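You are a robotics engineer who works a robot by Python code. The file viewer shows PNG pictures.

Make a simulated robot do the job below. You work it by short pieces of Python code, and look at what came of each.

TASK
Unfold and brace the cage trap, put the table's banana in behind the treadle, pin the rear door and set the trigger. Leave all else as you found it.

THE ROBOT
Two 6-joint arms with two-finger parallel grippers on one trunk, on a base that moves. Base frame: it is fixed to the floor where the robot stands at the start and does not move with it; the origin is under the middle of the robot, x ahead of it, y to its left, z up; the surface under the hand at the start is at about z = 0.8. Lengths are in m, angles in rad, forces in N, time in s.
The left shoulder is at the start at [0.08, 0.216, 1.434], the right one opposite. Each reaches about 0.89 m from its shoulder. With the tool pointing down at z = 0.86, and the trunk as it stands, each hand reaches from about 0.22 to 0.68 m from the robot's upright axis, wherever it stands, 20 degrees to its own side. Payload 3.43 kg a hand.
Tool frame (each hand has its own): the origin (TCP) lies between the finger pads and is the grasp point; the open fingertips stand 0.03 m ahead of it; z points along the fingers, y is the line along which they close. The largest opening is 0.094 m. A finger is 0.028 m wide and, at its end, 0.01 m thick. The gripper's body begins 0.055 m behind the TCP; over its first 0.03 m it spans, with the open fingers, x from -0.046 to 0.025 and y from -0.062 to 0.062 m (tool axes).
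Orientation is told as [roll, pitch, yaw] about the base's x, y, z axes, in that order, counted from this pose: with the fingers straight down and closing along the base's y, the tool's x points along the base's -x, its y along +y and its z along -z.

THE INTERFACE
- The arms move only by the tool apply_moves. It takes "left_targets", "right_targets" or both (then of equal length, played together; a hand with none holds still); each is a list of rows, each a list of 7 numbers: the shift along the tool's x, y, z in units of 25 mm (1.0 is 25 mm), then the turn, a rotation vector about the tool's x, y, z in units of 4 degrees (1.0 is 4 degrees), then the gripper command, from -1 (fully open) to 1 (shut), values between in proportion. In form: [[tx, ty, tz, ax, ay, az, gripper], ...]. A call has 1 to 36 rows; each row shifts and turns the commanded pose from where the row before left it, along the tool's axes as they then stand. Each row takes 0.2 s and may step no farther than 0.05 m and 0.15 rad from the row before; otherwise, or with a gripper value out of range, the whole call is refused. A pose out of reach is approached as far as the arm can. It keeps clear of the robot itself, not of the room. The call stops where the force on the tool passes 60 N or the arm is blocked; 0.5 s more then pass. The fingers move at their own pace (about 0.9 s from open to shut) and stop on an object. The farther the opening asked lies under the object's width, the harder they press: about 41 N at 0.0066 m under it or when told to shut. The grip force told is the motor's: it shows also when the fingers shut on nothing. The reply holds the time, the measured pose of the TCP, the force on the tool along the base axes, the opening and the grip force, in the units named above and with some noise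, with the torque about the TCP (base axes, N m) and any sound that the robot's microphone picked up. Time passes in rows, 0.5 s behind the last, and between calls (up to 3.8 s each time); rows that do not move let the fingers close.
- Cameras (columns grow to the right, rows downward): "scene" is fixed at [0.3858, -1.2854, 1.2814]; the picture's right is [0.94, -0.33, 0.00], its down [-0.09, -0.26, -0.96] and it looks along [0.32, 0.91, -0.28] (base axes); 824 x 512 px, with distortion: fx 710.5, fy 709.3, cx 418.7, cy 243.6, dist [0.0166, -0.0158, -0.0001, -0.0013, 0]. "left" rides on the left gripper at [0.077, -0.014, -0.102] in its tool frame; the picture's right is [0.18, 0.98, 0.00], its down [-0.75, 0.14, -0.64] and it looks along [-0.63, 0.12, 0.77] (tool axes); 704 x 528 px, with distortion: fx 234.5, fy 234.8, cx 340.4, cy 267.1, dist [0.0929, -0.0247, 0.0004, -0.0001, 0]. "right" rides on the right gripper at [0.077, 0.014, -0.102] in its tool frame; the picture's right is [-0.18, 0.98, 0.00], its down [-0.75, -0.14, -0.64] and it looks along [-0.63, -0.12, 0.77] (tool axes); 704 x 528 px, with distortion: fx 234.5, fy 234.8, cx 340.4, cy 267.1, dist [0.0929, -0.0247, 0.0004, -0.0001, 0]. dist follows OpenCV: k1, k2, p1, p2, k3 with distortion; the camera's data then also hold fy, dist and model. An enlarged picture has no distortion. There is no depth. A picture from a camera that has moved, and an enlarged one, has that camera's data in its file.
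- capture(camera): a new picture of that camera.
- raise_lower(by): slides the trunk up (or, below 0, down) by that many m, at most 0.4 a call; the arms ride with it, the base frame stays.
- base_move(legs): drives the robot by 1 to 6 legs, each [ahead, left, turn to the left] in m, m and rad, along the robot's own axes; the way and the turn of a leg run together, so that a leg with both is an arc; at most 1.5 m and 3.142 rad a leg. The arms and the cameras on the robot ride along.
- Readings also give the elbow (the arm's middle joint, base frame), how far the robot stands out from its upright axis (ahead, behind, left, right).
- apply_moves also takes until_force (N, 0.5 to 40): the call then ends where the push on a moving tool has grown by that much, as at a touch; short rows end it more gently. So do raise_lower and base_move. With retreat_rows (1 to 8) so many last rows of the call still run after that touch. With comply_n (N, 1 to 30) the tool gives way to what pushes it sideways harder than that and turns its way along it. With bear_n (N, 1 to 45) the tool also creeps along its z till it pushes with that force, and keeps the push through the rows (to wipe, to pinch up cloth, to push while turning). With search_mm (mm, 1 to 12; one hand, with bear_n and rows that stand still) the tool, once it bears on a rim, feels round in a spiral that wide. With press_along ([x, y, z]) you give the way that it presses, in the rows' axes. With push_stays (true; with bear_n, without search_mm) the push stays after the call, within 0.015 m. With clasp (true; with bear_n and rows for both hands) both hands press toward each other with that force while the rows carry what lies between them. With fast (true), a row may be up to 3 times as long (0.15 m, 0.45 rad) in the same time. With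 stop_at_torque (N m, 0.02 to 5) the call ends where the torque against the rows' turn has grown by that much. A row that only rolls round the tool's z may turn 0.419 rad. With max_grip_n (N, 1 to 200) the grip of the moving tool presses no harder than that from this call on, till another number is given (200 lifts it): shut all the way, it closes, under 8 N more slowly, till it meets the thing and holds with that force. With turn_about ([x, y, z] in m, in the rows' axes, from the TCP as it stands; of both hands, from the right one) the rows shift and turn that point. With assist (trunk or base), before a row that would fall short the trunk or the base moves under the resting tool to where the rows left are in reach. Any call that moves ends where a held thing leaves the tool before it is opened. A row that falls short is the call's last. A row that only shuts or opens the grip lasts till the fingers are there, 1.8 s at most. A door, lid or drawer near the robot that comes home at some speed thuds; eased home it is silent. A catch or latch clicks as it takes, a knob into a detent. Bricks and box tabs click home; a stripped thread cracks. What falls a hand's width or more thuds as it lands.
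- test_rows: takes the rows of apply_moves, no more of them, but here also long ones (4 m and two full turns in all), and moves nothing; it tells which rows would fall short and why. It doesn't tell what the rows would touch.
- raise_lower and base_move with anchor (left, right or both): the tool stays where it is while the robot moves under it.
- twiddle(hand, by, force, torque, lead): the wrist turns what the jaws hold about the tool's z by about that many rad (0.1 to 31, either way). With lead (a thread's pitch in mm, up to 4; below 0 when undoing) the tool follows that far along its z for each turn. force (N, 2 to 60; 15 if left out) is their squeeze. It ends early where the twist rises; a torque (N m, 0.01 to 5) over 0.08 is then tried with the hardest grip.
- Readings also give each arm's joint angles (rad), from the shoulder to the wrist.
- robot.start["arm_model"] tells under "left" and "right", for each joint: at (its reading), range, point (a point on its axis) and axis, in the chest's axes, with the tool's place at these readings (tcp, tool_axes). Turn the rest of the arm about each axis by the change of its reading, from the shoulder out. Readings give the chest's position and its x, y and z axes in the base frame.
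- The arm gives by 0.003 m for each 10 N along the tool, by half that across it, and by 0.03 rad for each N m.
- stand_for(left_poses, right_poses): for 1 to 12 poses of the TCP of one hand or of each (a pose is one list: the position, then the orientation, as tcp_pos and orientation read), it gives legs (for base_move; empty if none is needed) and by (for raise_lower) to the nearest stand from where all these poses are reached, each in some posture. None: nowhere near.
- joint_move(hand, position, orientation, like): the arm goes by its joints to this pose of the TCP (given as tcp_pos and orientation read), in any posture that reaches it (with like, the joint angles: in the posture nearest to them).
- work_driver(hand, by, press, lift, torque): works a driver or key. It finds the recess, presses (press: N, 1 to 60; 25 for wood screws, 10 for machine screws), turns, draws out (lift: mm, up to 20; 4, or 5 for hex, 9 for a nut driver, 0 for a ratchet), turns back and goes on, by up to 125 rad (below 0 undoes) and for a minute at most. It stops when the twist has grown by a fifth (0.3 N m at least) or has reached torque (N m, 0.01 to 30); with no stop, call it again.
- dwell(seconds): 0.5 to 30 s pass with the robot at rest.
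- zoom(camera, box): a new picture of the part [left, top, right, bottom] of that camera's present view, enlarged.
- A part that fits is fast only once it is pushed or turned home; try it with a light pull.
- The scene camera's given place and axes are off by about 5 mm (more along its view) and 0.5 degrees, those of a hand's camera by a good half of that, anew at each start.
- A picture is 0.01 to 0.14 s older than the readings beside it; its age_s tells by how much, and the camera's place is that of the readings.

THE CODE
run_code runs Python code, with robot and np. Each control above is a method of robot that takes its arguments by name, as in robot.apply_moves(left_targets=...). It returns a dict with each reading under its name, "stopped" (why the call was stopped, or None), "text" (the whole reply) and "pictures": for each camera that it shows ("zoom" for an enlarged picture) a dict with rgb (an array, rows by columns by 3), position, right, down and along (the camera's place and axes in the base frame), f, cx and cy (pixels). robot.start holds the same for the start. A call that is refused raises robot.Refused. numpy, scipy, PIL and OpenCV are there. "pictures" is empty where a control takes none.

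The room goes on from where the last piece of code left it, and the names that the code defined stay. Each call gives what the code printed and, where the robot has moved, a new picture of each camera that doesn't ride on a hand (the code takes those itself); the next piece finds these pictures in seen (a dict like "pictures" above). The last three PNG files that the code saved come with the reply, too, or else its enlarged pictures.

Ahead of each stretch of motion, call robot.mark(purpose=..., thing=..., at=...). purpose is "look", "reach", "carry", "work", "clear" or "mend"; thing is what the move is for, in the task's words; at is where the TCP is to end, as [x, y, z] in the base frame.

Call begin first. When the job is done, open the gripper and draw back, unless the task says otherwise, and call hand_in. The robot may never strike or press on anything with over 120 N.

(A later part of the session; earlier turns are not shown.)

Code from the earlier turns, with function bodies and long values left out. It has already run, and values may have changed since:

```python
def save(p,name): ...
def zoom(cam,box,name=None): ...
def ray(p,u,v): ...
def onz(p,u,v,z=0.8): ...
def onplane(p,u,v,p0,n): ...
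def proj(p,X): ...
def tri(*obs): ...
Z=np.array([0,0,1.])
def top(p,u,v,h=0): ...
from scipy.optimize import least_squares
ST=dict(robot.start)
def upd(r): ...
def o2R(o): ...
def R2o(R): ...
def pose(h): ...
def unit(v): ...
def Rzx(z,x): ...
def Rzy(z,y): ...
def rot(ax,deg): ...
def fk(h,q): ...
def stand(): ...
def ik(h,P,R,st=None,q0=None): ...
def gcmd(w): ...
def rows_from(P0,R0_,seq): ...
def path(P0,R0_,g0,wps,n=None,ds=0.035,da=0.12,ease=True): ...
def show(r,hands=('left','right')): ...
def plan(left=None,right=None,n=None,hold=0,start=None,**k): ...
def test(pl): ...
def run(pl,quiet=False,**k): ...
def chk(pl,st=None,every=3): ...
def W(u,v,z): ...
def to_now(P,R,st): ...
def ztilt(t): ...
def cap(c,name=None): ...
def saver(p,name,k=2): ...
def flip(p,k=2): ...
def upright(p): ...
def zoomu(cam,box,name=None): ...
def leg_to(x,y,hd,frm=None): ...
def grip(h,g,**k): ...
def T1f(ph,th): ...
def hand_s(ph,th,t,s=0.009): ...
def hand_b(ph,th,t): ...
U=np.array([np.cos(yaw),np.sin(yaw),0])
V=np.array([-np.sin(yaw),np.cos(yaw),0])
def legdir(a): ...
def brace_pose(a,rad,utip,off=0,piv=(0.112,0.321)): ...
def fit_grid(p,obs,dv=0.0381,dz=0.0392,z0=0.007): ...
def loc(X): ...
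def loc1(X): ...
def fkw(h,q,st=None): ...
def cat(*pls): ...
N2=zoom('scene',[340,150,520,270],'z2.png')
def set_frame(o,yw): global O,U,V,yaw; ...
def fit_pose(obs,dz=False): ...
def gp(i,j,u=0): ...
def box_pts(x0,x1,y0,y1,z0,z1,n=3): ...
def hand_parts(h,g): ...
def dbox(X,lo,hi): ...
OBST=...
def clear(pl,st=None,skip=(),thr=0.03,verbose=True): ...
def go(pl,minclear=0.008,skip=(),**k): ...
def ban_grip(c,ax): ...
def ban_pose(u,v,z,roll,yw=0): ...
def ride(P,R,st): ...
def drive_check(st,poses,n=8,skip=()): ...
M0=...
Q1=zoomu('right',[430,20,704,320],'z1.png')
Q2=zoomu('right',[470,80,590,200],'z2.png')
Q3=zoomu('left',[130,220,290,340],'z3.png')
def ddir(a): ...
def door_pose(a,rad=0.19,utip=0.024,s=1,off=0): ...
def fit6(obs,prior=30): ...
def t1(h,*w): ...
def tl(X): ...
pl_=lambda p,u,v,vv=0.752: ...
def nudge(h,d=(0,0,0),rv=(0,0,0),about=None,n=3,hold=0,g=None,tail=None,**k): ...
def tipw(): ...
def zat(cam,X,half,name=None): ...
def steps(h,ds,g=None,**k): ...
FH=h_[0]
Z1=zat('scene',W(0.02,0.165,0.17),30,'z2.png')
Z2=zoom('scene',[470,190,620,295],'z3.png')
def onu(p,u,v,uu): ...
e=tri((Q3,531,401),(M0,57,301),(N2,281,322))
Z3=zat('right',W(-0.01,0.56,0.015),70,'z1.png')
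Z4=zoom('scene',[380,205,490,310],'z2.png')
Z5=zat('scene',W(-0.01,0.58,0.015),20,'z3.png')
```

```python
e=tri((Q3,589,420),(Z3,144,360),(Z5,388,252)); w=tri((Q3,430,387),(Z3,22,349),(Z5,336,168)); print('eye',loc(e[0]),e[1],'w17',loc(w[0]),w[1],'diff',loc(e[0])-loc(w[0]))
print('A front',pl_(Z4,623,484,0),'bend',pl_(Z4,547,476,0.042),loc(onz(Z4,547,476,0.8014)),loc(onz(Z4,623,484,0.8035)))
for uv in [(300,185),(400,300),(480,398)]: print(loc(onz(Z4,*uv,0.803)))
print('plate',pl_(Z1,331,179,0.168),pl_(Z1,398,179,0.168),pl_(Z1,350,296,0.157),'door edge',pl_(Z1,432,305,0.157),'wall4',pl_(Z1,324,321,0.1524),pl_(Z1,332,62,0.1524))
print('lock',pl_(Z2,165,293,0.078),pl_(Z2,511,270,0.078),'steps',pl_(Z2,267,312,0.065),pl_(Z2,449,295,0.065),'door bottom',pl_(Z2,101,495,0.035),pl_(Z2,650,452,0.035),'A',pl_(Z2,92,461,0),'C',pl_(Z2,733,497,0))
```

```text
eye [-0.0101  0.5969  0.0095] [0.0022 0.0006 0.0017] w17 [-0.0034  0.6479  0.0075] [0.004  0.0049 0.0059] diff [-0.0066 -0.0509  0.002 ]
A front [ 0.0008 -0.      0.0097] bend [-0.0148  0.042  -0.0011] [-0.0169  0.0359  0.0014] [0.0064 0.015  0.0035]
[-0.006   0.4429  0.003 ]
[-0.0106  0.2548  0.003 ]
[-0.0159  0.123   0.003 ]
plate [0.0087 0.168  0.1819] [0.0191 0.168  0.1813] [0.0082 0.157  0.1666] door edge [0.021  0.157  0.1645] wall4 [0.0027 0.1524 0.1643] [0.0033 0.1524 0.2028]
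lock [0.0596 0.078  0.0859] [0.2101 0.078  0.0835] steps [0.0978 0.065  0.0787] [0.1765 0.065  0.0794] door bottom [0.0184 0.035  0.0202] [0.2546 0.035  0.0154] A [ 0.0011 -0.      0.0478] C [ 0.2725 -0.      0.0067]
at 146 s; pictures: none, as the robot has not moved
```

```python
st4=(0.275,-0.03,np.radians(6),1.33)
def tdir(ps,pitch): ps,pitch=np.radians([ps,pitch]); return np.cos(pitch)*(np.cos(ps)*U+np.sin(ps)*V)-np.sin(pitch)*Z
def rpose(u,v,z,ps,pitch):
    zt=tdir(ps,pitch); R=Rzx(zt,tdir(ps-90,0)); return (W(u,v,z)-0.03*zt,R)
RP={'lock':rpose(0.125,0.072,0.148,52,5),'under':rpose(0.055,0.018,0.02,50,28),'mid':rpose(0.04,-0.06,0.13,30,12),'up':rpose(0.04,-0.075,0.29,15,0)}
q=np.array([0.3,0.3,0,1.4,1.2,-0.9,-2.6])
for n,(P,R) in RP.items():
    for q0 in ([0.3,0.3,0,1.4,1.2,-0.9,-2.6],[0.3,0.3,0,1.4,-1.6,0.9,0.3]):
        q,e_,pts=ik('right',P,R,st4,q0); print(n,q.round(2),round(e_,4),pts[3],pts[5])
    q,e_,pts=ik('right',P,R@np.diag([-1,-1,1.]),st4); print('   other roll',q.round(2),round(e_,4))
LP={'push':(W(-0.005,0.19,0.18),Rzx(U,-Z)),'push up':(W(-0.005,0.19,0.18),Rzx(U,Z)),'drag':(W(-0.03,0.06,0.03),Rzx(ztilt(50),-V)),'pinch':(W(-0.075,0.11,0.03),Rzx(-Z,-V)),'set':(W(-0.035,0.15,0.27),Rzx(ztilt(65),-V+0.5*Z))}
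for n,(P,R) in LP.items():
    q,e_,pts=ik('left',P,R,st4,[-0.3,0.2,0,1.6,0,-1,0.5]); print(n,q.round(2),round(e_,4),pts[3],pts[5])
print(ST['left_joint angles'],ST['right_joint angles'])
```

```text
lock [ 0.2   0.38  0.    1.21  1.4  -0.94 -3.  ] 0.009 [ 0.546  -0.2526  1.0081] [ 0.8629 -0.2834  0.9786]
lock [ 0.21  0.4   0.    1.16 -1.67  0.94  0.04] 0.0 [ 0.5506 -0.2539  1.0106] [ 0.8659 -0.286   0.9685]
   other roll [ 0.21  0.4   0.    1.16  1.47 -0.94  0.04] 0.0
under [ 0.28  0.23  0.    1.28  1.03 -1.02 -2.89] 0.0 [ 0.4947 -0.2566  0.9862] [ 0.8049 -0.3104  0.9303]
under [ 0.28  0.23  0.    1.28 -2.11  1.02  0.25] 0.0 [ 0.4947 -0.2566  0.9861] [ 0.8049 -0.3104  0.9303]
   other roll [ 0.28  0.23  0.    1.28  1.03 -1.02  0.25] 0.0
mid [ 0.39  0.01  0.    1.71  1.13 -0.82 -2.73] 0.0 [ 0.4158 -0.2478  0.9682] [ 0.7221 -0.3389  0.9789]
mid [ 0.39  0.01  0.    1.71 -2.01  0.82  0.42] 0.0 [ 0.4158 -0.2478  0.9682] [ 0.7221 -0.3389  0.9789]
   other roll [ 0.39  0.01  0.    1.71  1.13 -0.82  0.42] 0.0
up [ 0.3  -0.02  0.    2.1   0.69 -0.63 -2.16] 0.0 [ 0.407  -0.242   0.9672] [ 0.6968 -0.298   1.09  ]
up [ 0.3  -0.02  0.    2.1  -2.45  0.63  0.98] 0.0 [ 0.4069 -0.242   0.9672] [ 0.6968 -0.298   1.09  ]
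   other roll [ 0.3  -0.02  0.    2.1   0.69 -0.63  0.98] 0.0
push [-0.53  0.12  0.    1.58 -1.23 -0.38  1.21] 0.0 [0.4043 0.16   0.9747] [0.6957 0.0287 0.9799]
push up [-0.53  0.12  0.    1.58  1.91  0.38  1.21] 0.0 [0.4043 0.1601 0.9747] [0.6957 0.0287 0.9801]
drag [-0.77  0.36  0.    1.19 -0.6  -0.87  2.4 ] 0.0 [0.4602 0.0924 1.0045] [ 0.7099 -0.1027  0.9618]
pinch [-0.58  0.6   0.    1.03  0.   -1.63  1.98] 0.0 [0.541  0.0854 1.0521] [ 0.8251 -0.0603  1.035 ]
set [-0.63  0.27  0.    1.96 -0.45 -1.18  2.38] 0.0 [0.4459 0.1265 0.9907] [ 0.6823 -0.0106  1.1567]
[0.11, 0.513, 0.0, 0.724, 2.679, -0.365, -1.103] [-0.124, 0.321, 0.0, 1.141, 1.623, -1.141, -0.119]
at 146 s; pictures: none, as the robot has not moved
```

```python
def rpose(u,v,z,ps,pitch):
    zt=tdir(ps,pitch); R=Rzx(zt,tdir(ps+90,0)); return (W(u,v,z)-0.03*zt,R)
OBST['pin']=((-0.008,0.745,0.04),(0,0.765,0.14)); OBST['brace']=((-0.012,0.108,0.01),(0,0.135,0.33))
Lpre=(W(-0.075,0.201,0.179),Rzx(U,-Z)); Rpre=rpose(0.11-0.17*np.cos(np.radians(50)),0.072-0.17*np.sin(np.radians(50)),0.155,50,3)
Ln=to_now(*Lpre,st4); Rn=to_now(*Rpre,st4); print(Ln[0],Rn[0])
P,R=pose('left')
m1=(W(-0.13,0.735,0.10),Rzx(tdir(-6,14),-V-0.25*Z)); m2=(W(-0.22,0.60,0.135),Rzx(tdir(-8,17),-V-1.3*Z))
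pl=plan(left=[(P-0.03*U,R),(*m1,),(*m2,),(*Ln,gcmd(0.028))],right=[(*Rn,gcmd(0.038))],ds=0.03,da=0.1)
chk(pl,every=2); print(clear(pl)); test(pl); print(drive_check(st4,{'left':Ln,'right':Rn},n=16))
```

```text
[0.6834 0.3227 0.9773] [0.6904 0.035  0.9549]
left 0 [0.8849 0.5797 0.8921] q [ 0.11  0.43  0.    0.87  2.58 -0.32 -1.  ] err 0.0000 el [0.386 0.557 1.014] wr [0.68  0.591 0.893]
left 2 [0.855  0.5787 0.893 ] q [ 0.14  0.3   0.    1.1   1.95 -0.24 -0.45] err 0.0000 el [0.347 0.556 0.994] wr [0.651 0.598 0.907]
left 4 [0.8306 0.5733 0.8965] q [ 0.15  0.22  0.    1.3   1.19 -0.31  0.21] err 0.0000 el [0.319 0.554 0.983] wr [0.63  0.601 0.93 ]
left 6 [0.8048 0.5637 0.9014] q [ 0.15  0.15  0.    1.46  0.84 -0.43  0.44] err 0.0000 el [0.294 0.55  0.976] wr [0.609 0.598 0.952]
left 8 [0.7732 0.5362 0.9094] q [ 0.1   0.06  0.    1.61  0.67 -0.45  0.44] err 0.0000 el [0.26  0.542 0.969] wr [0.579 0.573 0.962]
left 10 [0.7414 0.4929 0.9203] q [-0.01 -0.03  0.    1.75  0.41 -0.46  0.52] err 0.0000 el [0.228 0.536 0.965] wr [0.548 0.532 0.976]
left 12 [0.7176 0.449  0.9318] q [-0.15 -0.08  0.    1.85  0.12 -0.49  0.62] err 0.0000 el [0.21  0.536 0.964] wr [0.525 0.489 0.991]
left 14 [0.705  0.416  0.9423] q [-0.27 -0.11  0.    1.88 -0.18 -0.46  0.75] err 0.0000 el [0.203 0.537 0.964] wr [0.51  0.453 0.992]
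left 16 [0.6954 0.3874 0.9521] q [-0.38 -0.11  0.    1.87 -0.52 -0.42  0.92] err 0.0000 el [0.2   0.538 0.964] wr [0.496 0.421 0.988]
left 18 [0.6886 0.3627 0.9611] q [-0.46 -0.11  0.    1.86 -0.81 -0.42  1.06] err 0.0000 el [0.202 0.538 0.964] wr [0.487 0.395 0.984]
left 20 [0.6847 0.3416 0.9694] q [-0.52 -0.09  0.    1.83 -1.04 -0.42  1.14] err 0.0000 el [0.206 0.535 0.964] wr [0.483 0.375 0.98 ]
left 22 [0.6834 0.3227 0.9773] q [-0.57 -0.07  0.    1.8  -1.22 -0.43  1.19] err 0.0000 el [0.213 0.531 0.964] wr [0.481 0.358 0.977]
right 0 [0.7226 0.345  0.927 ] q [-0.1   0.3   0.    1.18  1.61 -1.14 -0.1 ] err 0.0000 el [0.345 0.12  0.993] wr [0.656 0.151 0.927]
right 2 [0.7202 0.3218 0.9291] q [-0.06  0.26  0.    1.25  1.6  -1.14 -0.07] err 0.0000 el [0.332 0.113 0.988] wr [0.646 0.131 0.93 ]
right 4 [0.7176 0.2964 0.9314] q [-0.01  0.22  0.    1.31  1.58 -1.15 -0.04] err 0.0000 el [0.319 0.106 0.983] wr [0.635 0.109 0.933]
right 6 [0.7146 0.2681 0.9339] q [ 0.05  0.18  0.    1.37  1.56 -1.16 -0.01] err 0.0000 el [0.306 0.1   0.979] wr [0.623 0.085 0.937]
right 8 [0.7114 0.237  0.9367] q [ 0.11  0.15  0.    1.42  1.55 -1.17  0.02] err 0.0000 el [0.294 0.095 0.976] wr [0.61  0.059 0.941]
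right 10 [0.708  0.204  0.9397] q [ 0.18  0.12  0.    1.47  1.53 -1.18  0.04] err 0.0000 el [0.283 0.09  0.973] wr [0.596 0.032 0.945]
right 12 [0.7045 0.1706 0.9427] q [ 0.26  0.1   0.    1.51  1.52 -1.2   0.06] err 0.0000 el [0.275 0.087 0.972] wr [0.583 0.006 0.949]
right 14 [0.7012 0.1383 0.9456] q [ 0.33  0.09  0.    1.54  1.51 -1.21  0.08] err 0.0000 el [0.268 0.083 0.971] wr [ 0.571 -0.02   0.953]
right 16 [0.6981 0.1086 0.9483] q [ 0.39  0.08  0.    1.56  1.5  -1.23  0.1 ] err 0.0000 el [0.264 0.08  0.97 ] wr [ 0.56  -0.042  0.957]
right 18 [0.6953 0.0818 0.9507] q [ 0.45  0.08  0.    1.58  1.49 -1.24  0.11] err 0.0000 el [0.262 0.077 0.97 ] wr [ 0.55  -0.062  0.96 ]
right 20 [0.6928 0.0576 0.9528] q [ 0.5   0.08  0.    1.58  1.49 -1.25  0.12] err 0.0000 el [0.261 0.074 0.97 ] wr [ 0.541 -0.08   0.963]
right 22 [0.6904 0.035  0.9549] q [ 0.55  0.09  0.    1.59  1.48 -1.26  0.12] err 0.0000 el [0.261 0.07  0.971] wr [ 0.534 -0.097  0.966]
left ikerr 0.0000 qend [-0.57 -0.07  0.    1.8  -1.22 -0.43  1.19] {'fingers/near': (0.024, 0), 'fingers/rear': (0.028, 0), 'fingers/pin': (0.02, 0)} rows 23
right ikerr 0.0000 qend [ 0.55  0.09  0.    1.59  1.48 -1.26  0.12] {} rows 23
0.020138723879243512
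every row is in reach
0.023302068620604775
at 146 s; pictures: scene
```

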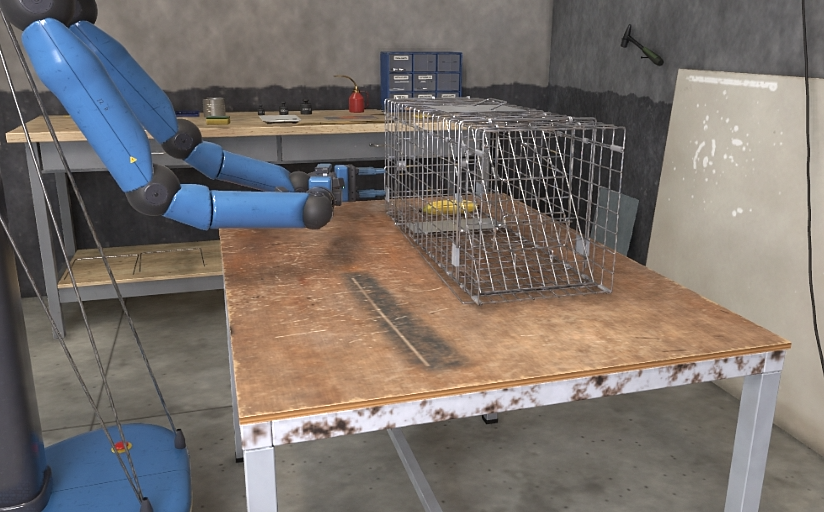

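```python
Lpre=(W(-0.09,0.201,0.179),Rzx(U,-Z)); Rpre=rpose(0.11-0.195*np.cos(np.radians(50)),0.072-0.195*np.sin(np.radians(50)),0.155,50,3)
Ln=to_now(*Lpre,st4); Rn=to_now(*Rpre,st4)
pl=plan(left=[(P-0.03*U,R),(*m1,),(*m2,),(*Ln,gcmd(0.028))],right=[(*Rn,gcmd(0.038))],ds=0.03,da=0.1)
robot.mark(purpose='clear',thing='pin of the rear door',at=[float(x) for x in Ln[0]])
r=go(pl)
dc=drive_check(st4,{'left':pose('left'),'right':pose('right')},n=16); print(dc)
AA=zat('scene',W(0.13,0.75,0.09),75,'z3.png')
if dc>0.028 and not r['stopped']:
    robot.mark(purpose='reach',thing='front door and its lock',at=[float(x) for x in rpose(0.11,0.072,0.147,50,3)[0]])
    r=upd(robot.base_move(legs=[leg_to(*st4[:3])])); show(r); print(stand())
    AL=upright(cap('left')); save(AL,'l.png'); AR=upright(cap('right')); save(AR,'r.png')
```

```text
left ikerr 0.0000 qend [-0.59 -0.11  0.    1.84 -1.23 -0.44  1.2 ] {'fingers/near': (0.024, 0), 'fingers/rear': (0.028, 0), 'fingers/pin': (0.02, 0)} rows 23
right ikerr 0.0000 qend [ 0.61  0.07  0.    1.61  1.49 -1.32  0.12] {} rows 23
t 150.9 stopped: None
  left [0.6676, 0.3243, 0.9776] [1.087, -1.568, -1.264] F [-0.4, 0.6, 0.1] T [-0.01, -0.01, 0.04] open 0.0294 0.0 q [-0.586, -0.113, 0.0, 1.84, -1.236, -0.442, 1.201]
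  right [0.6714, 0.0176, 0.954] [1.523, 0.002, -0.871] F [0.0, 0.0, -1.0] T [0.02, -0.02, 0.03] open 0.0381 0.1 q [0.609, 0.065, 0.0, 1.604, 1.496, -1.319, 0.115]
  > left joints allow a turn about the tool's z of: [4.189, -1.745]
  > right joints allow a turn about the tool's z of: [2.793, -3.142]
0.05023780440681007
t 153.8 stopped: None
  left [0.8135, 0.0259, 0.977] [0.915, -1.566, -0.979] F [0.1, -0.3, 0.6] T [0.02, -0.02, 0.04] open 0.0294 0.0 q [-0.588, -0.115, 0.0, 1.84, -1.234, -0.443, 1.201]
  right [0.8502, -0.2782, 0.9532] [1.522, 0.003, -0.76] F [0.2, 0.9, 0.6] T [0.03, -0.02, 0.01] open 0.0381 0.0 q [0.611, 0.065, 0.0, 1.606, 1.496, -1.321, 0.117]
(0.2742, -0.0362, 0.111, 1.3284)
at 154 s; pictures: scene, z3.png, l.png, r.png
```

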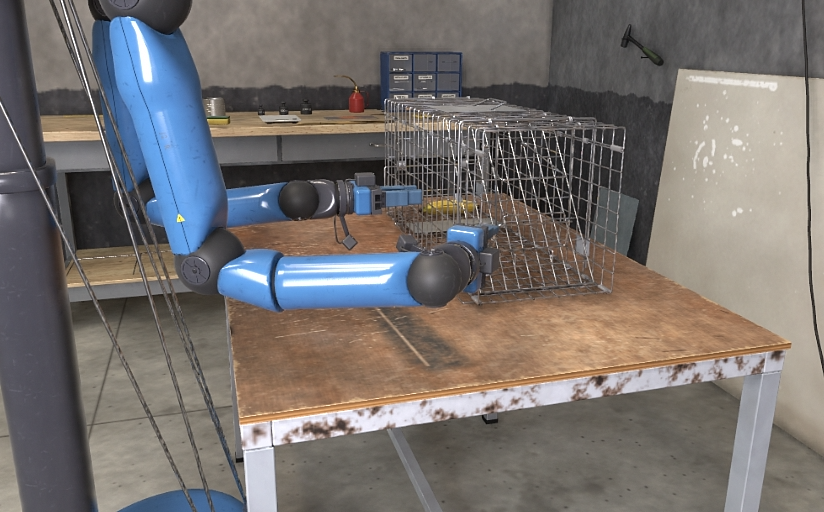

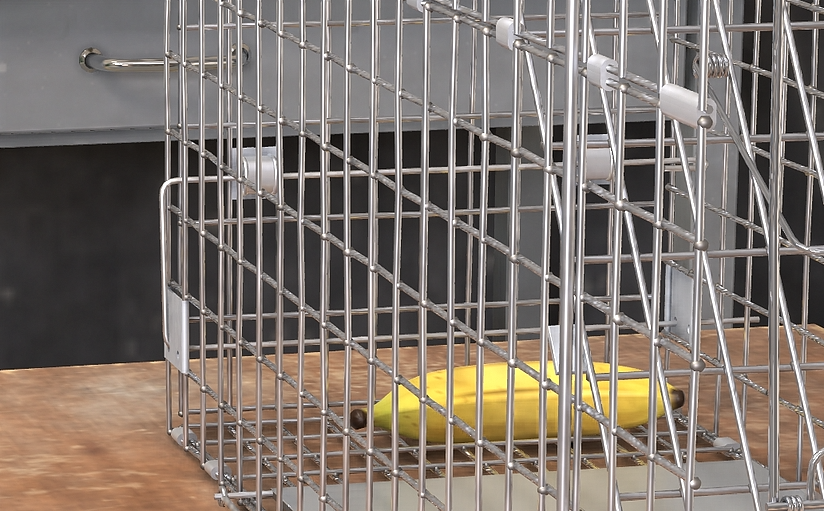

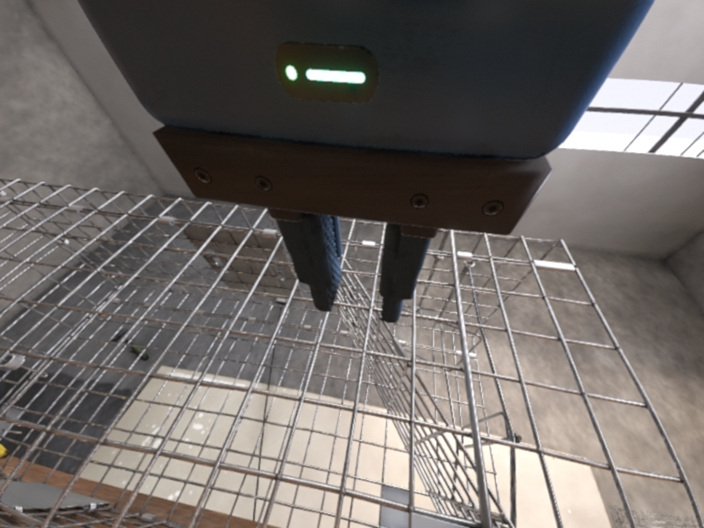

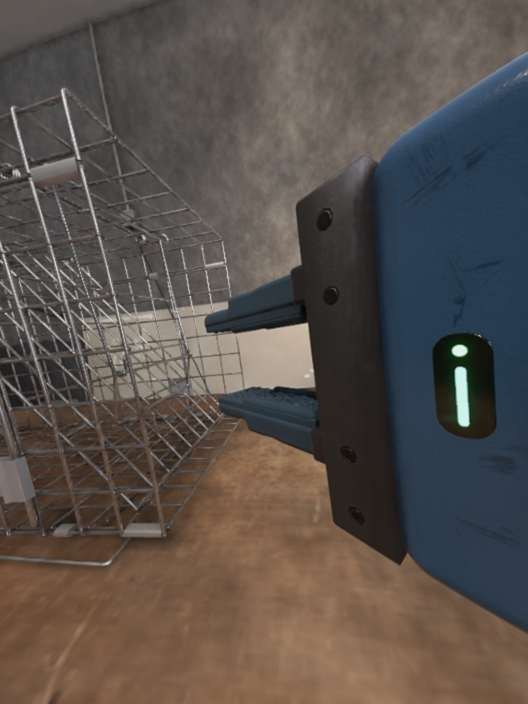

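```python
BL=zoomu('left',[190,60,470,270],'z1.png')
BR=zoomu('right',[110,0,430,240],'z2.png')
BR2=zoomu('right',[270,80,410,185],'z3.png')
```

```text
at 154 s; pictures: z1.png, z2.png, z3.png
```

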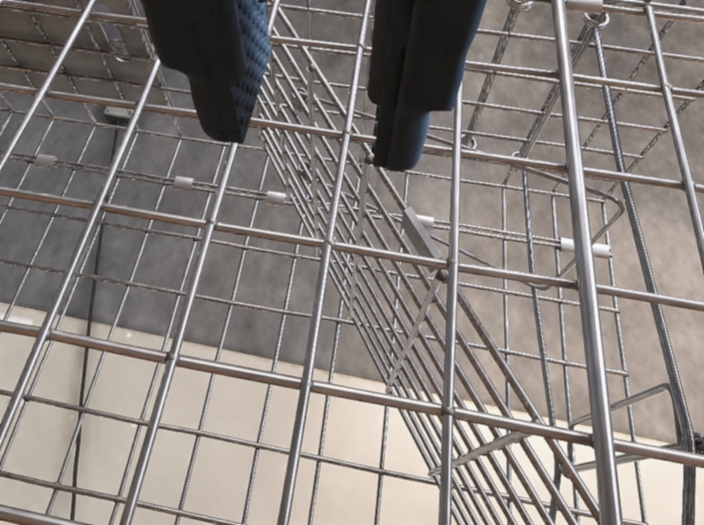

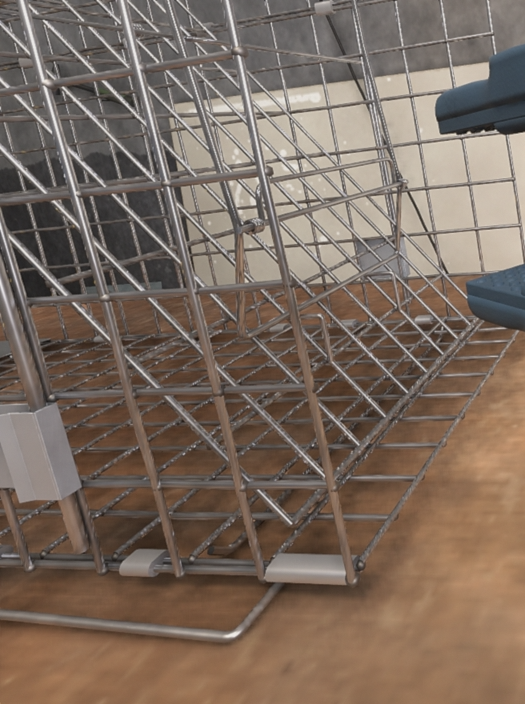

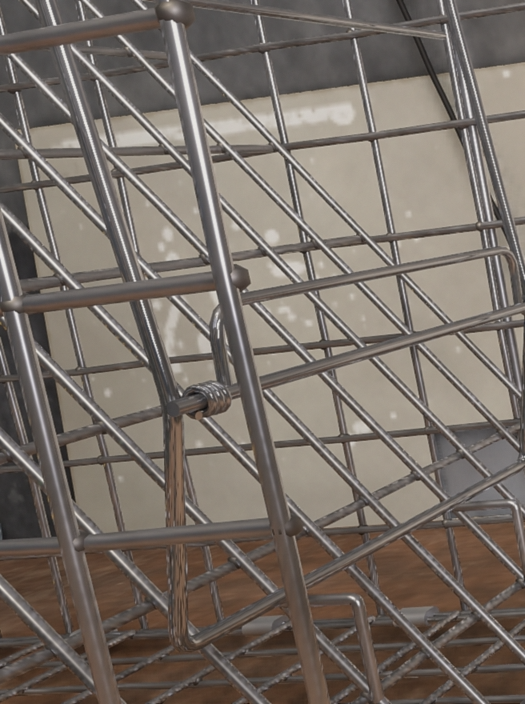

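```python
def fit_t(p,obs,z0=0.004):
    X=np.array([W(0,i*0.0381,z0+j*0.0392) for i,j,_,_ in obs]); uv=np.array([[u,v] for _,_,u,v in obs],float); B=np.stack([U,V,Z],1)
    s=least_squares(lambda x:(proj(p,X+B@x)-uv).ravel(),np.zeros(3)); print('offset',s.x,'rms',np.sqrt(np.mean(s.fun**2))); return s.x
oL=[(4,4,452,268),(4,3,447,413),(4,5,457,148),(5,4,329,243),(5,3,306,385),(5,5,346,134),(6,4,211,223),(6,3,170,358),(7,4,99,205),(7,3,43,332)]
oR=[(0,0,352,578),(0,1,333,484),(0,2,311,388),(0,3,288,284),(0,4,263,172),(0,5,237,50),(1,0,262,578),(1,1,241,484),(1,2,218,391),(1,3,194,291),(1,4,168,182),(1,5,139,68),(2,0,179,572),(2,1,157,483),(2,2,133,394),(2,3,106,297),(2,4,76,194),(2,5,46,82)]
xl=fit_t(BL,oL); fit_grid(BL,oL,z0=0.004); xr=fit_t(BR,oR); fit_grid(BR,oR,z0=0.004)
print('left: door edge',[onu(BL,*uv,0.017+xl[0]) for uv in [(378,166),(462,300),(560,440)]],'plate',[onu(BL,*uv,0.005+xl[0]) for uv in [(409,207),(441,255)]])
P,R=pose('left'); print([R.T@(onplane(BL,*uv,P+0.03*R[:,2],R[:,2])-P) for uv in [(241,143),(373,166)]])
print('right: crossbar',[loc(onplane(BR2,*uv,W(0,0.062+xr[1],0),V)) for uv in [(176,408),(350,358),(520,312)]],'loop',[loc(onplane(BR2,*uv,W(0,0.061+xr[1],0),V)) for uv in [(260,294),(490,254)]])
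print('lock knee near',loc(tri((BR2,205,400),(BL,697,452))[0]),'loop corner',loc(tri((BR2,219,307),(BL,667,387))[0]))
print('door bottom near corner',onu(BR,294,524,0.017+xr[0]),'floor front',loc(onplane(BR,400,505,W(0,xr[1],0),V)),'hook',loc(onz(BR,231,637,0.8014+xr[2])),loc(onz(BR,280,585,0.8014+xr[2])),loc(onz(BR,5,617,0.8024+xr[2])))
```

```text
offset [-0.0007  0.0017  0.0038] rms 2.0944749177736846
offset uvz [-0.0008  0.0017  0.0038] rot deg [-0.7206  0.7294 -0.0108] rms 1.3432164461461826
offset [-0.0009  0.0003  0.0058] rms 1.8217222059379425
offset uvz [-0.0007  0.0004  0.0056] rot deg [-0.3097 -0.2881  0.6222] rms 1.1088018567793343
left: door edge [array([0.0163, 0.1805, 0.2015]), array([0.0163, 0.148 , 0.1604]), array([0.0163, 0.1193, 0.1282])] plate [array([0.0043, 0.1684, 0.1829]), array([0.0043, 0.157 , 0.1691])]
[array([0.0139, 0.0179, 0.03  ]), array([ 0.0139, -0.0137,  0.03  ])]
right: crossbar [array([0.0508, 0.0623, 0.1396]), array([0.1073, 0.0623, 0.1396]), array([0.1932, 0.0623, 0.1386])] loop [array([0.0796, 0.0613, 0.1594]), array([0.1795, 0.0613, 0.1586])]
lock knee near [0.0585 0.062  0.1393] loop corner [0.0694 0.0637 0.1587]
door bottom near corner [0.0161 0.0348 0.0185] floor front [0.0393 0.0003 0.0095] hook [-0.0232  0.0322  0.0072] [-0.0019  0.0296  0.0072] [-0.0228  0.1336  0.0082]
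at 154 s; pictures: none, as the robot has not moved
```

```python
Rl=rpose(0.112,0.071,0.149,50,2); Lp_=(W(-0.04,0.198,0.1822),Rzx(U,-Z))
pl=plan(left=[(*Lp_,gcmd(0.025))],right=[rpose(0.112-0.1*0.643+0.003,0.071-0.1*0.766-0.003,0.15,50,2),rpose(0.112-0.03*0.643,0.071-0.03*0.766,0.149,50,2)],ds=0.025)
r=go(pl,minclear=0.005)
CL=zoomu('left',[220,60,480,255],'z1.png'); CR=zoomu('right',[230,60,490,255],'z2.png')
```

```text
left ikerr 0.0000 qend [-0.53  0.02  0.    1.72 -1.15 -0.39  1.12] {'fingers/near': (0.006, 8)} rows 9
right ikerr 0.0000 qend [ 0.25  0.28  0.    1.31  1.52 -0.94  0.04] {'fingers/near': (0.024, 7), 'body/near': (0.012, 8)} rows 9
t 156.2 stopped: None
  left [0.8662, 0.0276, 0.9822] [0.581, -1.569, -0.643] F [-1.0, -0.3, 1.0] T [0.01, 0.0, 0.0] open 0.0267 0.0 q [-0.522, 0.016, 0.0, 1.721, -1.147, -0.386, 1.117]
  right [0.9682, -0.156, 0.9502] [1.536, -0.002, -0.766] F [-0.5, -0.5, 0.8] T [0.02, 0.02, 0.0] open 0.0381 0.1 q [0.239, 0.279, 0.0, 1.306, 1.515, -0.937, 0.044]
  > left joints allow a turn about the tool's z of: [4.189, -1.92]
  > right joints allow a turn about the tool's z of: [2.967, -2.967]
at 156 s; pictures: scene, z1.png, z2.png
```

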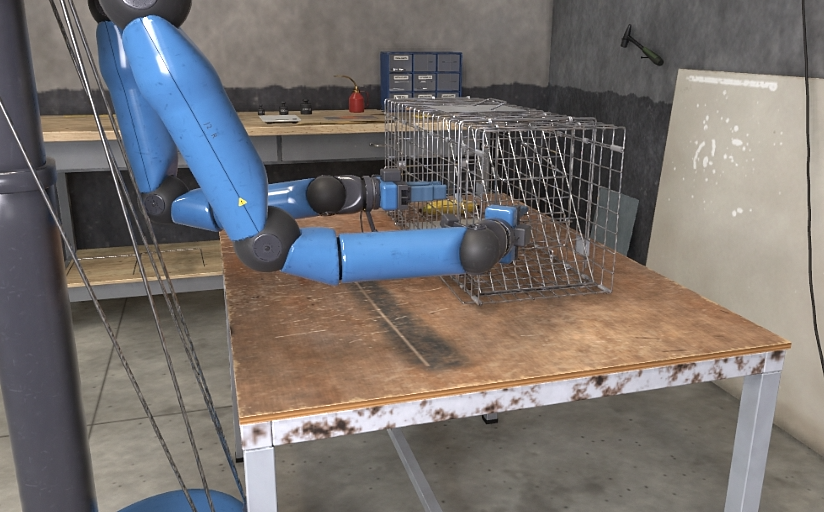

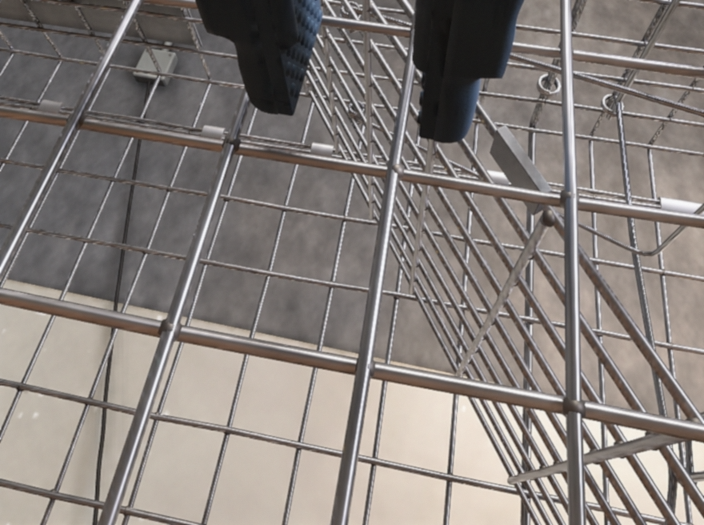

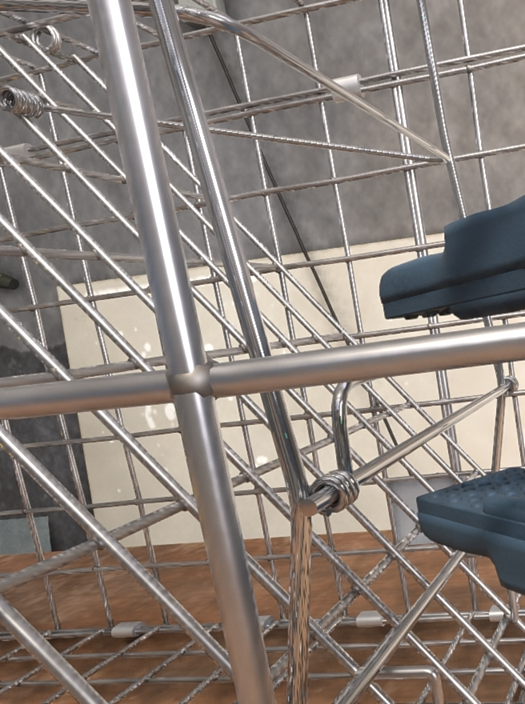

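```python
xl=fit_t(CL,[(4,4,568,203),(4,3,574,408),(5,4,394,172),(5,3,365,368),(6,4,233,146),(6,3,168,329)]); print('left tcp',loc(pose('left')[0]))
print('knee',loc(tri((BR2,205,400),(CR,337,492))[0]),'crossbar',[loc(onplane(CR,*uv,W(0,0.062,0),V)) for uv in [(337,492),(420,438),(510,384)]],'right tcp',loc(pose('right')[0]))
r=go(plan(right=[Rl],n=5),minclear=0.005,until_force=3)
if not r['stopped']: r=grip('right',1.0,max_grip_n=6)
CR2=zoomu('right',[230,60,490,255],'z2.png'); CL2=zoomu('left',[130,0,430,225],'z1.png')
```

```text
offset [-0.0008  0.0015  0.0042] rms 2.865851148343783
left tcp [-0.0398  0.2004  0.1822]
knee [0.0533 0.0573 0.1405] crossbar [array([0.0618, 0.062 , 0.1384]), array([0.1068, 0.062 , 0.1391]), array([0.2116, 0.062 , 0.1388])] right tcp [0.0743 0.024  0.1502]
right ikerr 0.0000 qend [ 0.2   0.33  0.    1.22  1.54 -0.89  0.01] {'fingers/near': (0.03, 0), 'body/near': (0.012, 3), 'cam/near': (0.016, 4)} rows 5
t 158.0 stopped: None
  right [0.9881, -0.1314, 0.9519] [1.536, -0.002, -0.766] F [-0.3, -0.1, -0.7] T [0.0, -0.02, -0.01] open 0.0381 0.1 q [0.185, 0.333, 0.0, 1.229, 1.531, -0.883, 0.017]
  > right joints allow a turn about the tool's z of: [2.967, -2.967]
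t 160.0 stopped: None
  right [0.9868, -0.1319, 0.949] [1.534, -0.004, -0.766] F [0.6, -3.3, -1.2] T [-0.12, -0.09, 0.02] open 0.0226 4.7 q [0.187, 0.333, 0.0, 1.225, 1.536, -0.887, 0.007]
  > left_mean force: [0.06, 0.1, -0.01]
  > right_mean force: [-0.33, -0.69, -1.4]
  > right joints allow a turn about the tool's z of: [2.967, -2.967]
at 160 s; pictures: scene, z2.png, z1.png
```

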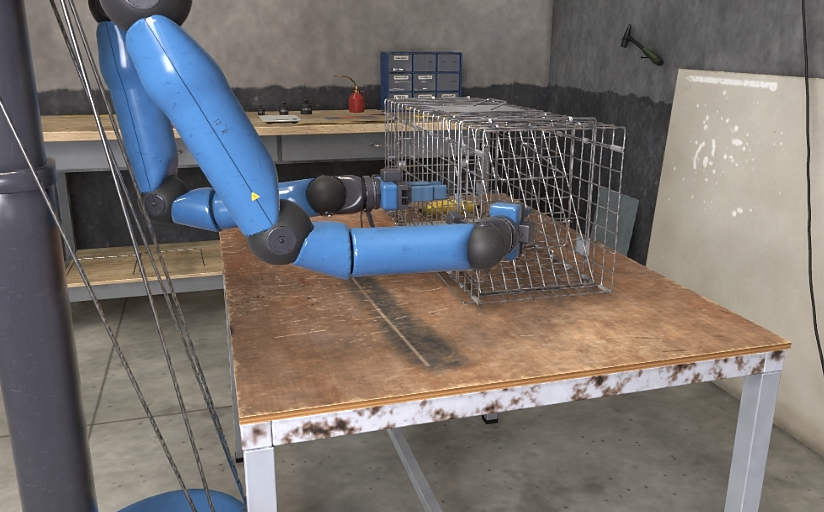

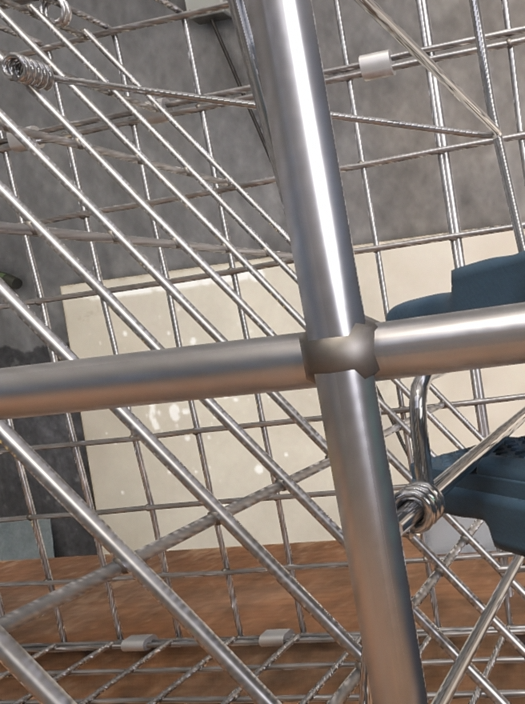

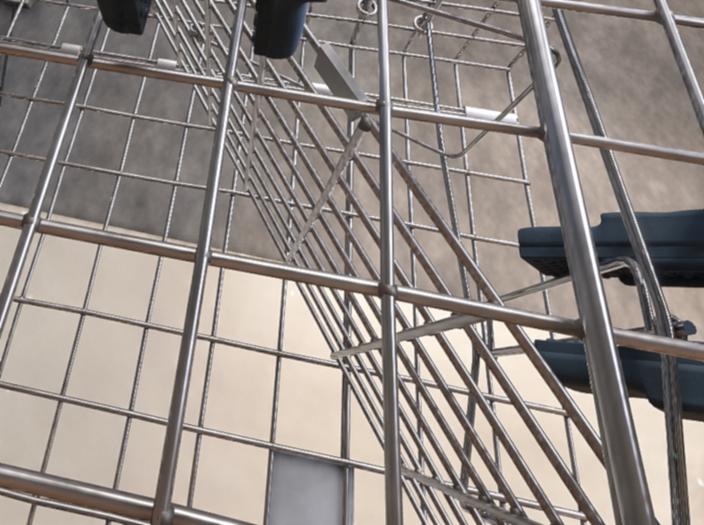

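```python
P,R=pose('right'); piv=W(0.1,0.078,0.323); gp0=W(0.1,0.062,0.149)
seq=[(P+(rot(U,-a)@(gp0-piv)+piv-gp0),R,1.0) for a in (0.7,2,3.8,5.8,7.8,9.7,11)]
robot.mark(purpose='work',thing='lock of the front door',at=[float(x) for x in seq[-1][0]])
r=go({'right':(seq,rows_from(P,R,seq))},minclear=0.005,until_force=8)
CL3=zoomu('left',[100,0,430,248],'z1.png')
if not r['stopped']:
    robot.mark(purpose='reach',thing='front door',at=[float(x) for x in W(0.0,0.1975,0.182)])
    r=steps('left',[(0.002,-0.0028,0)]+[(0.004,0,0)]*9,until_force=3); print(loc(pose('left')[0]))
CL4=zoomu('left',[220,60,480,255],'z2.png'); CR3=upright(cap('right')); save(CR3,'r.png')
```

```text
right ikerr 0.0000 qend [ 0.26  0.33  0.    1.24  1.52 -0.96  0.03] {'body/near': (0.013, 0), 'cam/near': (0.017, 1)} rows 7
t 162.0 stopped: stopped in row 7 (right hand): the force on the tool changed by as much as was asked; the commanded pose now lies on the row's line, as far along as the tool got
  right [0.9851, -0.1545, 0.9528] [1.535, -0.004, -0.766] F [-1.6, -2.1, -7.4] T [-0.08, -0.08, 0.04] open 0.0221 5.4 q [0.234, 0.333, 0.0, 1.234, 1.531, -0.934, 0.016]
  > right joints allow a turn about the tool's z of: [2.967, -2.967]
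  > stopped in row 7 (right hand): the force on the tool changed by as much as was asked; the commanded pose now lies on the row's line, as far along as the tool got
at 162 s; pictures: scene, z1.png, z2.png, r.png
```

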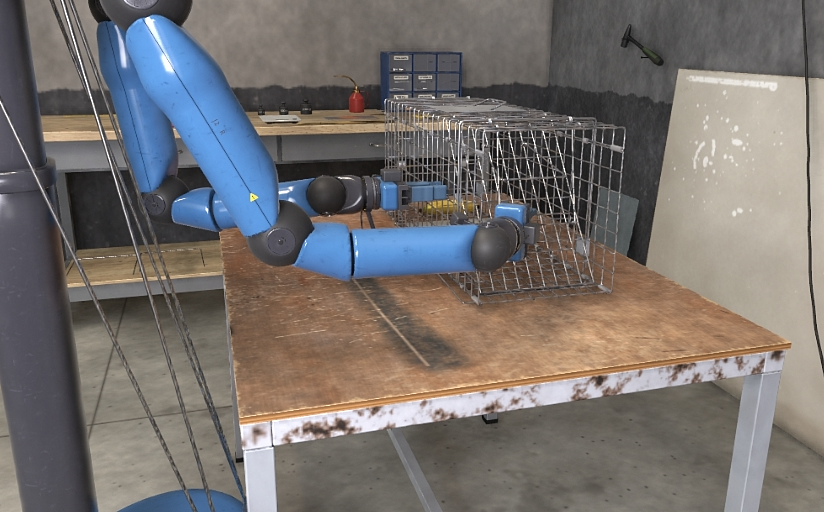

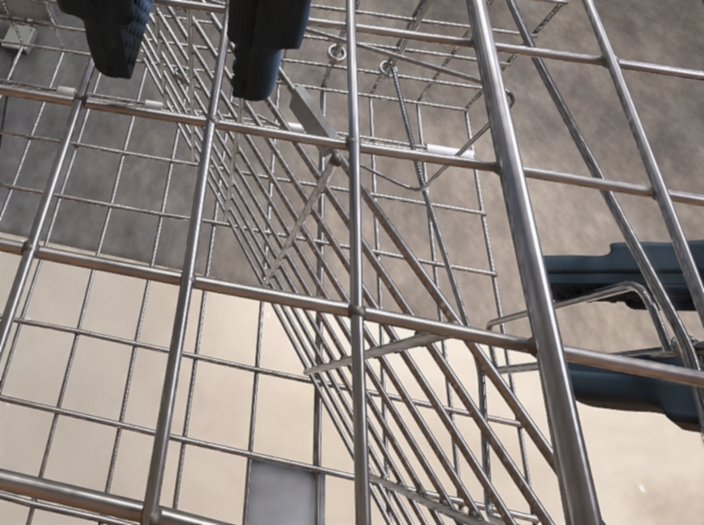

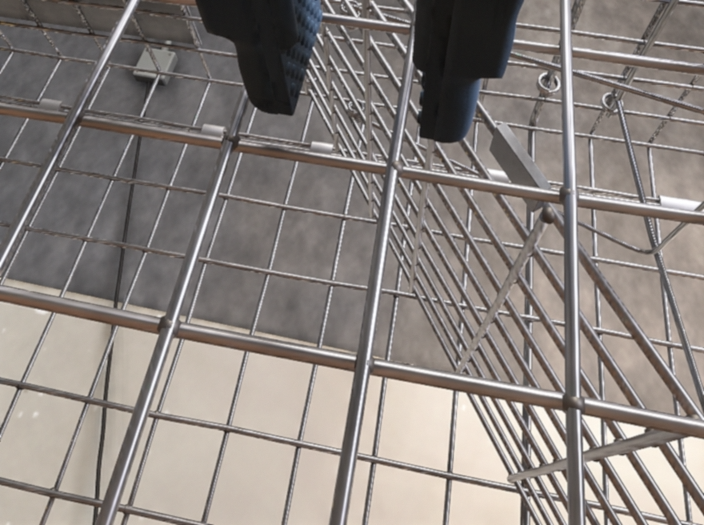

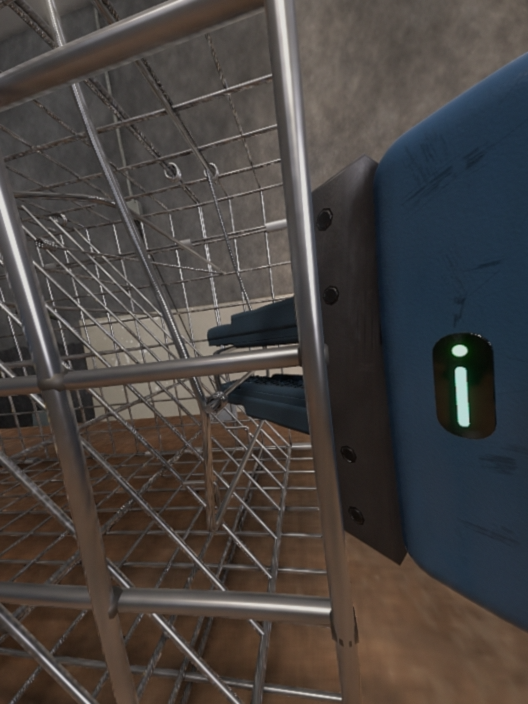

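```python
r=steps('right',[(0,-0.003,-0.0008),(0,-0.004,0.0003),(0,-0.003,0.0006)],until_force=8)
if not r['stopped']:
    robot.mark(purpose='reach',thing='front door',at=[float(x) for x in W(0.0,0.1975,0.182)])
    r=steps('left',[(0.002,-0.0028,0)]+[(0.004,0,0)]*9,until_force=3); print(loc(pose('left')[0]))
CL4=zoomu('left',[220,60,480,255],'z1.png'); CR3=zoomu('right',[120,110,380,305],'z2.png')
```

```text
t 162.9 stopped: None
  right [0.9853, -0.1639, 0.9545] [1.541, -0.006, -0.764] F [-1.8, -0.5, -3.2] T [-0.01, -0.1, 0.01] open 0.0222 4.7 q [0.255, 0.339, 0.0, 1.229, 1.534, -0.955, 0.014]
  > right joints allow a turn about the tool's z of: [2.967, -2.967]
t 165.1 stopped: stopped in row 8 (left hand): the force on the tool changed by as much as was asked; the commanded pose now lies on the row's line, as far along as the tool got
  left [0.8887, 0.0226, 0.9819] [0.775, -1.569, -0.841] F [-1.3, 0.0, -0.4] T [0.03, 0.01, 0.0] open 0.0267 0.0 q [-0.508, 0.08, 0.0, 1.642, -1.157, -0.367, 1.131]
  > left joints allow a turn about the tool's z of: [4.189, -1.92]
  > stopped in row 8 (left hand): the force on the tool changed by as much as was asked; the commanded pose now lies on the row's line, as far along as the tool got
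[-0.0171  0.1969  0.1819]
at 165 s; pictures: scene, z1.png, z2.png
```

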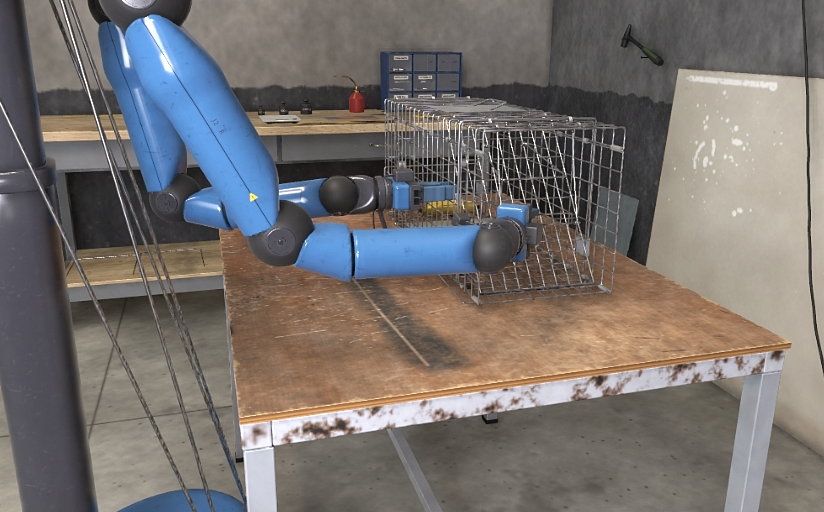

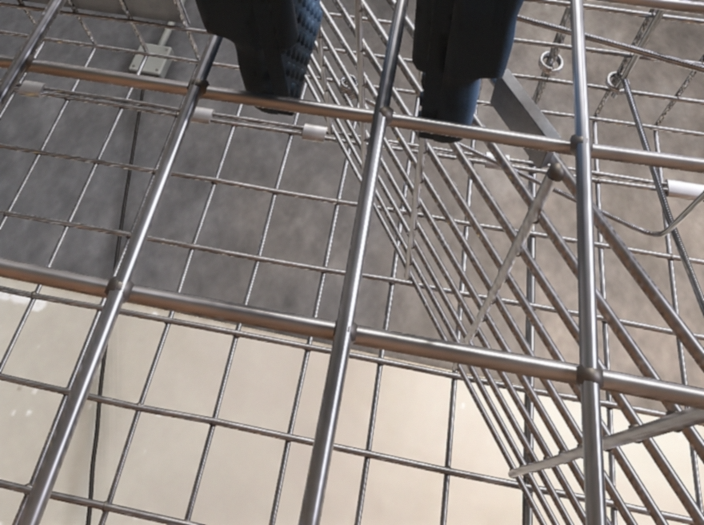

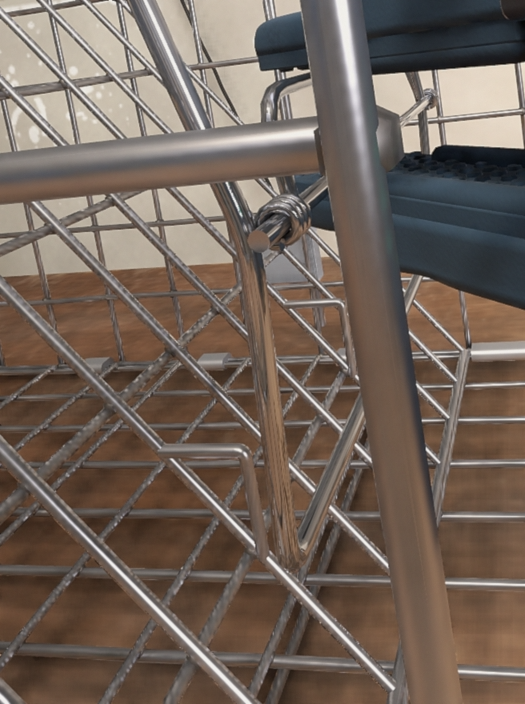

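```python
r=steps('left',[(-0.001,0.0025,-0.0006),(0.002,0,0),(0.003,0,0),(0.004,0,0),(0.004,0,0),(0.003,0,0)],until_force=3); print(loc(pose('left')[0]))
CL4=zoomu('left',[270,130,440,258],'z1.png'); CS=zat('scene',W(0.015,0.18,0.19),30,'z2.png')
```

```text
t 166.3 stopped: stopped in row 4 (left hand): the force on the tool changed by as much as was asked; the commanded pose now lies on the row's line, as far along as the tool got
  left [0.8894, 0.0256, 0.9822] [0.99, -1.568, -1.055] F [0.1, 0.3, 0.5] T [-0.01, -0.03, -0.01] open 0.0267 0.0 q [-0.503, 0.079, 0.0, 1.646, -1.15, -0.361, 1.124]
  > left joints allow a turn about the tool's z of: [4.014, -1.92]
  > stopped in row 4 (left hand): the force on the tool changed by as much as was asked; the commanded pose now lies on the row's line, as far along as the tool got
[-0.0166  0.1999  0.1822]
at 166 s; pictures: scene, z1.png, z2.png
```

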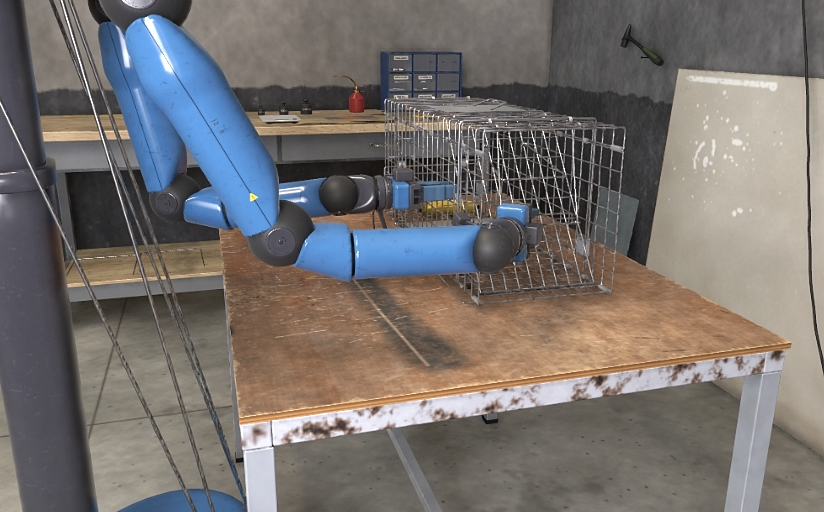

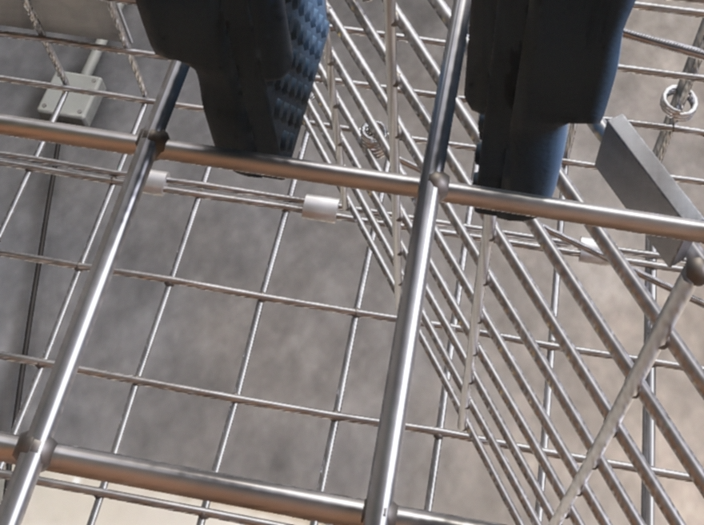

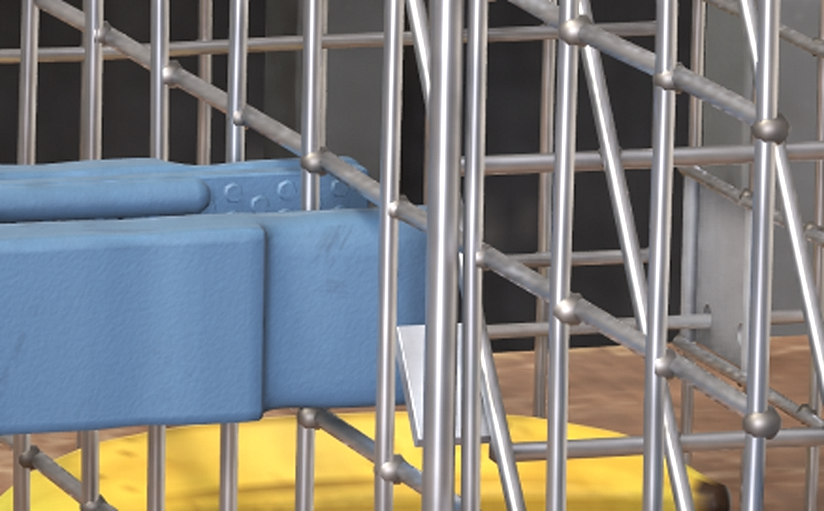

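```python
r=steps('left',[(-0.0005,0.0004,-0.0015),(0.0015,0,0),(0.003,0,0),(0.004,0,0),(0.003,-0.001,0),(0.003,-0.002,0.001)],until_force=4); print(loc(pose('left')[0]))
CL4=zoomu('left',[270,130,440,258],'z1.png'); CS=zat('scene',W(0.015,0.18,0.19),30,'z2.png')
```

```text
t 168.1 stopped: stopped in row 6 (left hand): the force on the tool changed by as much as was asked; the commanded pose now lies on the row's line, as far along as the tool got
  left [0.9009, 0.0249, 0.9795] [0.657, -1.569, -0.717] F [-0.9, -0.7, 0.9] T [-0.01, 0.01, 0.01] open 0.0264 0.0 q [-0.492, 0.108, 0.0, 1.6, -1.173, -0.349, 1.15]
  > left joints allow a turn about the tool's z of: [4.189, -1.745]
  > stopped in row 6 (left hand): the force on the tool changed by as much as was asked; the commanded pose now lies on the row's line, as far along as the tool got
[-0.005   0.2     0.1795]
at 168 s; pictures: scene, z1.png, z2.png
```

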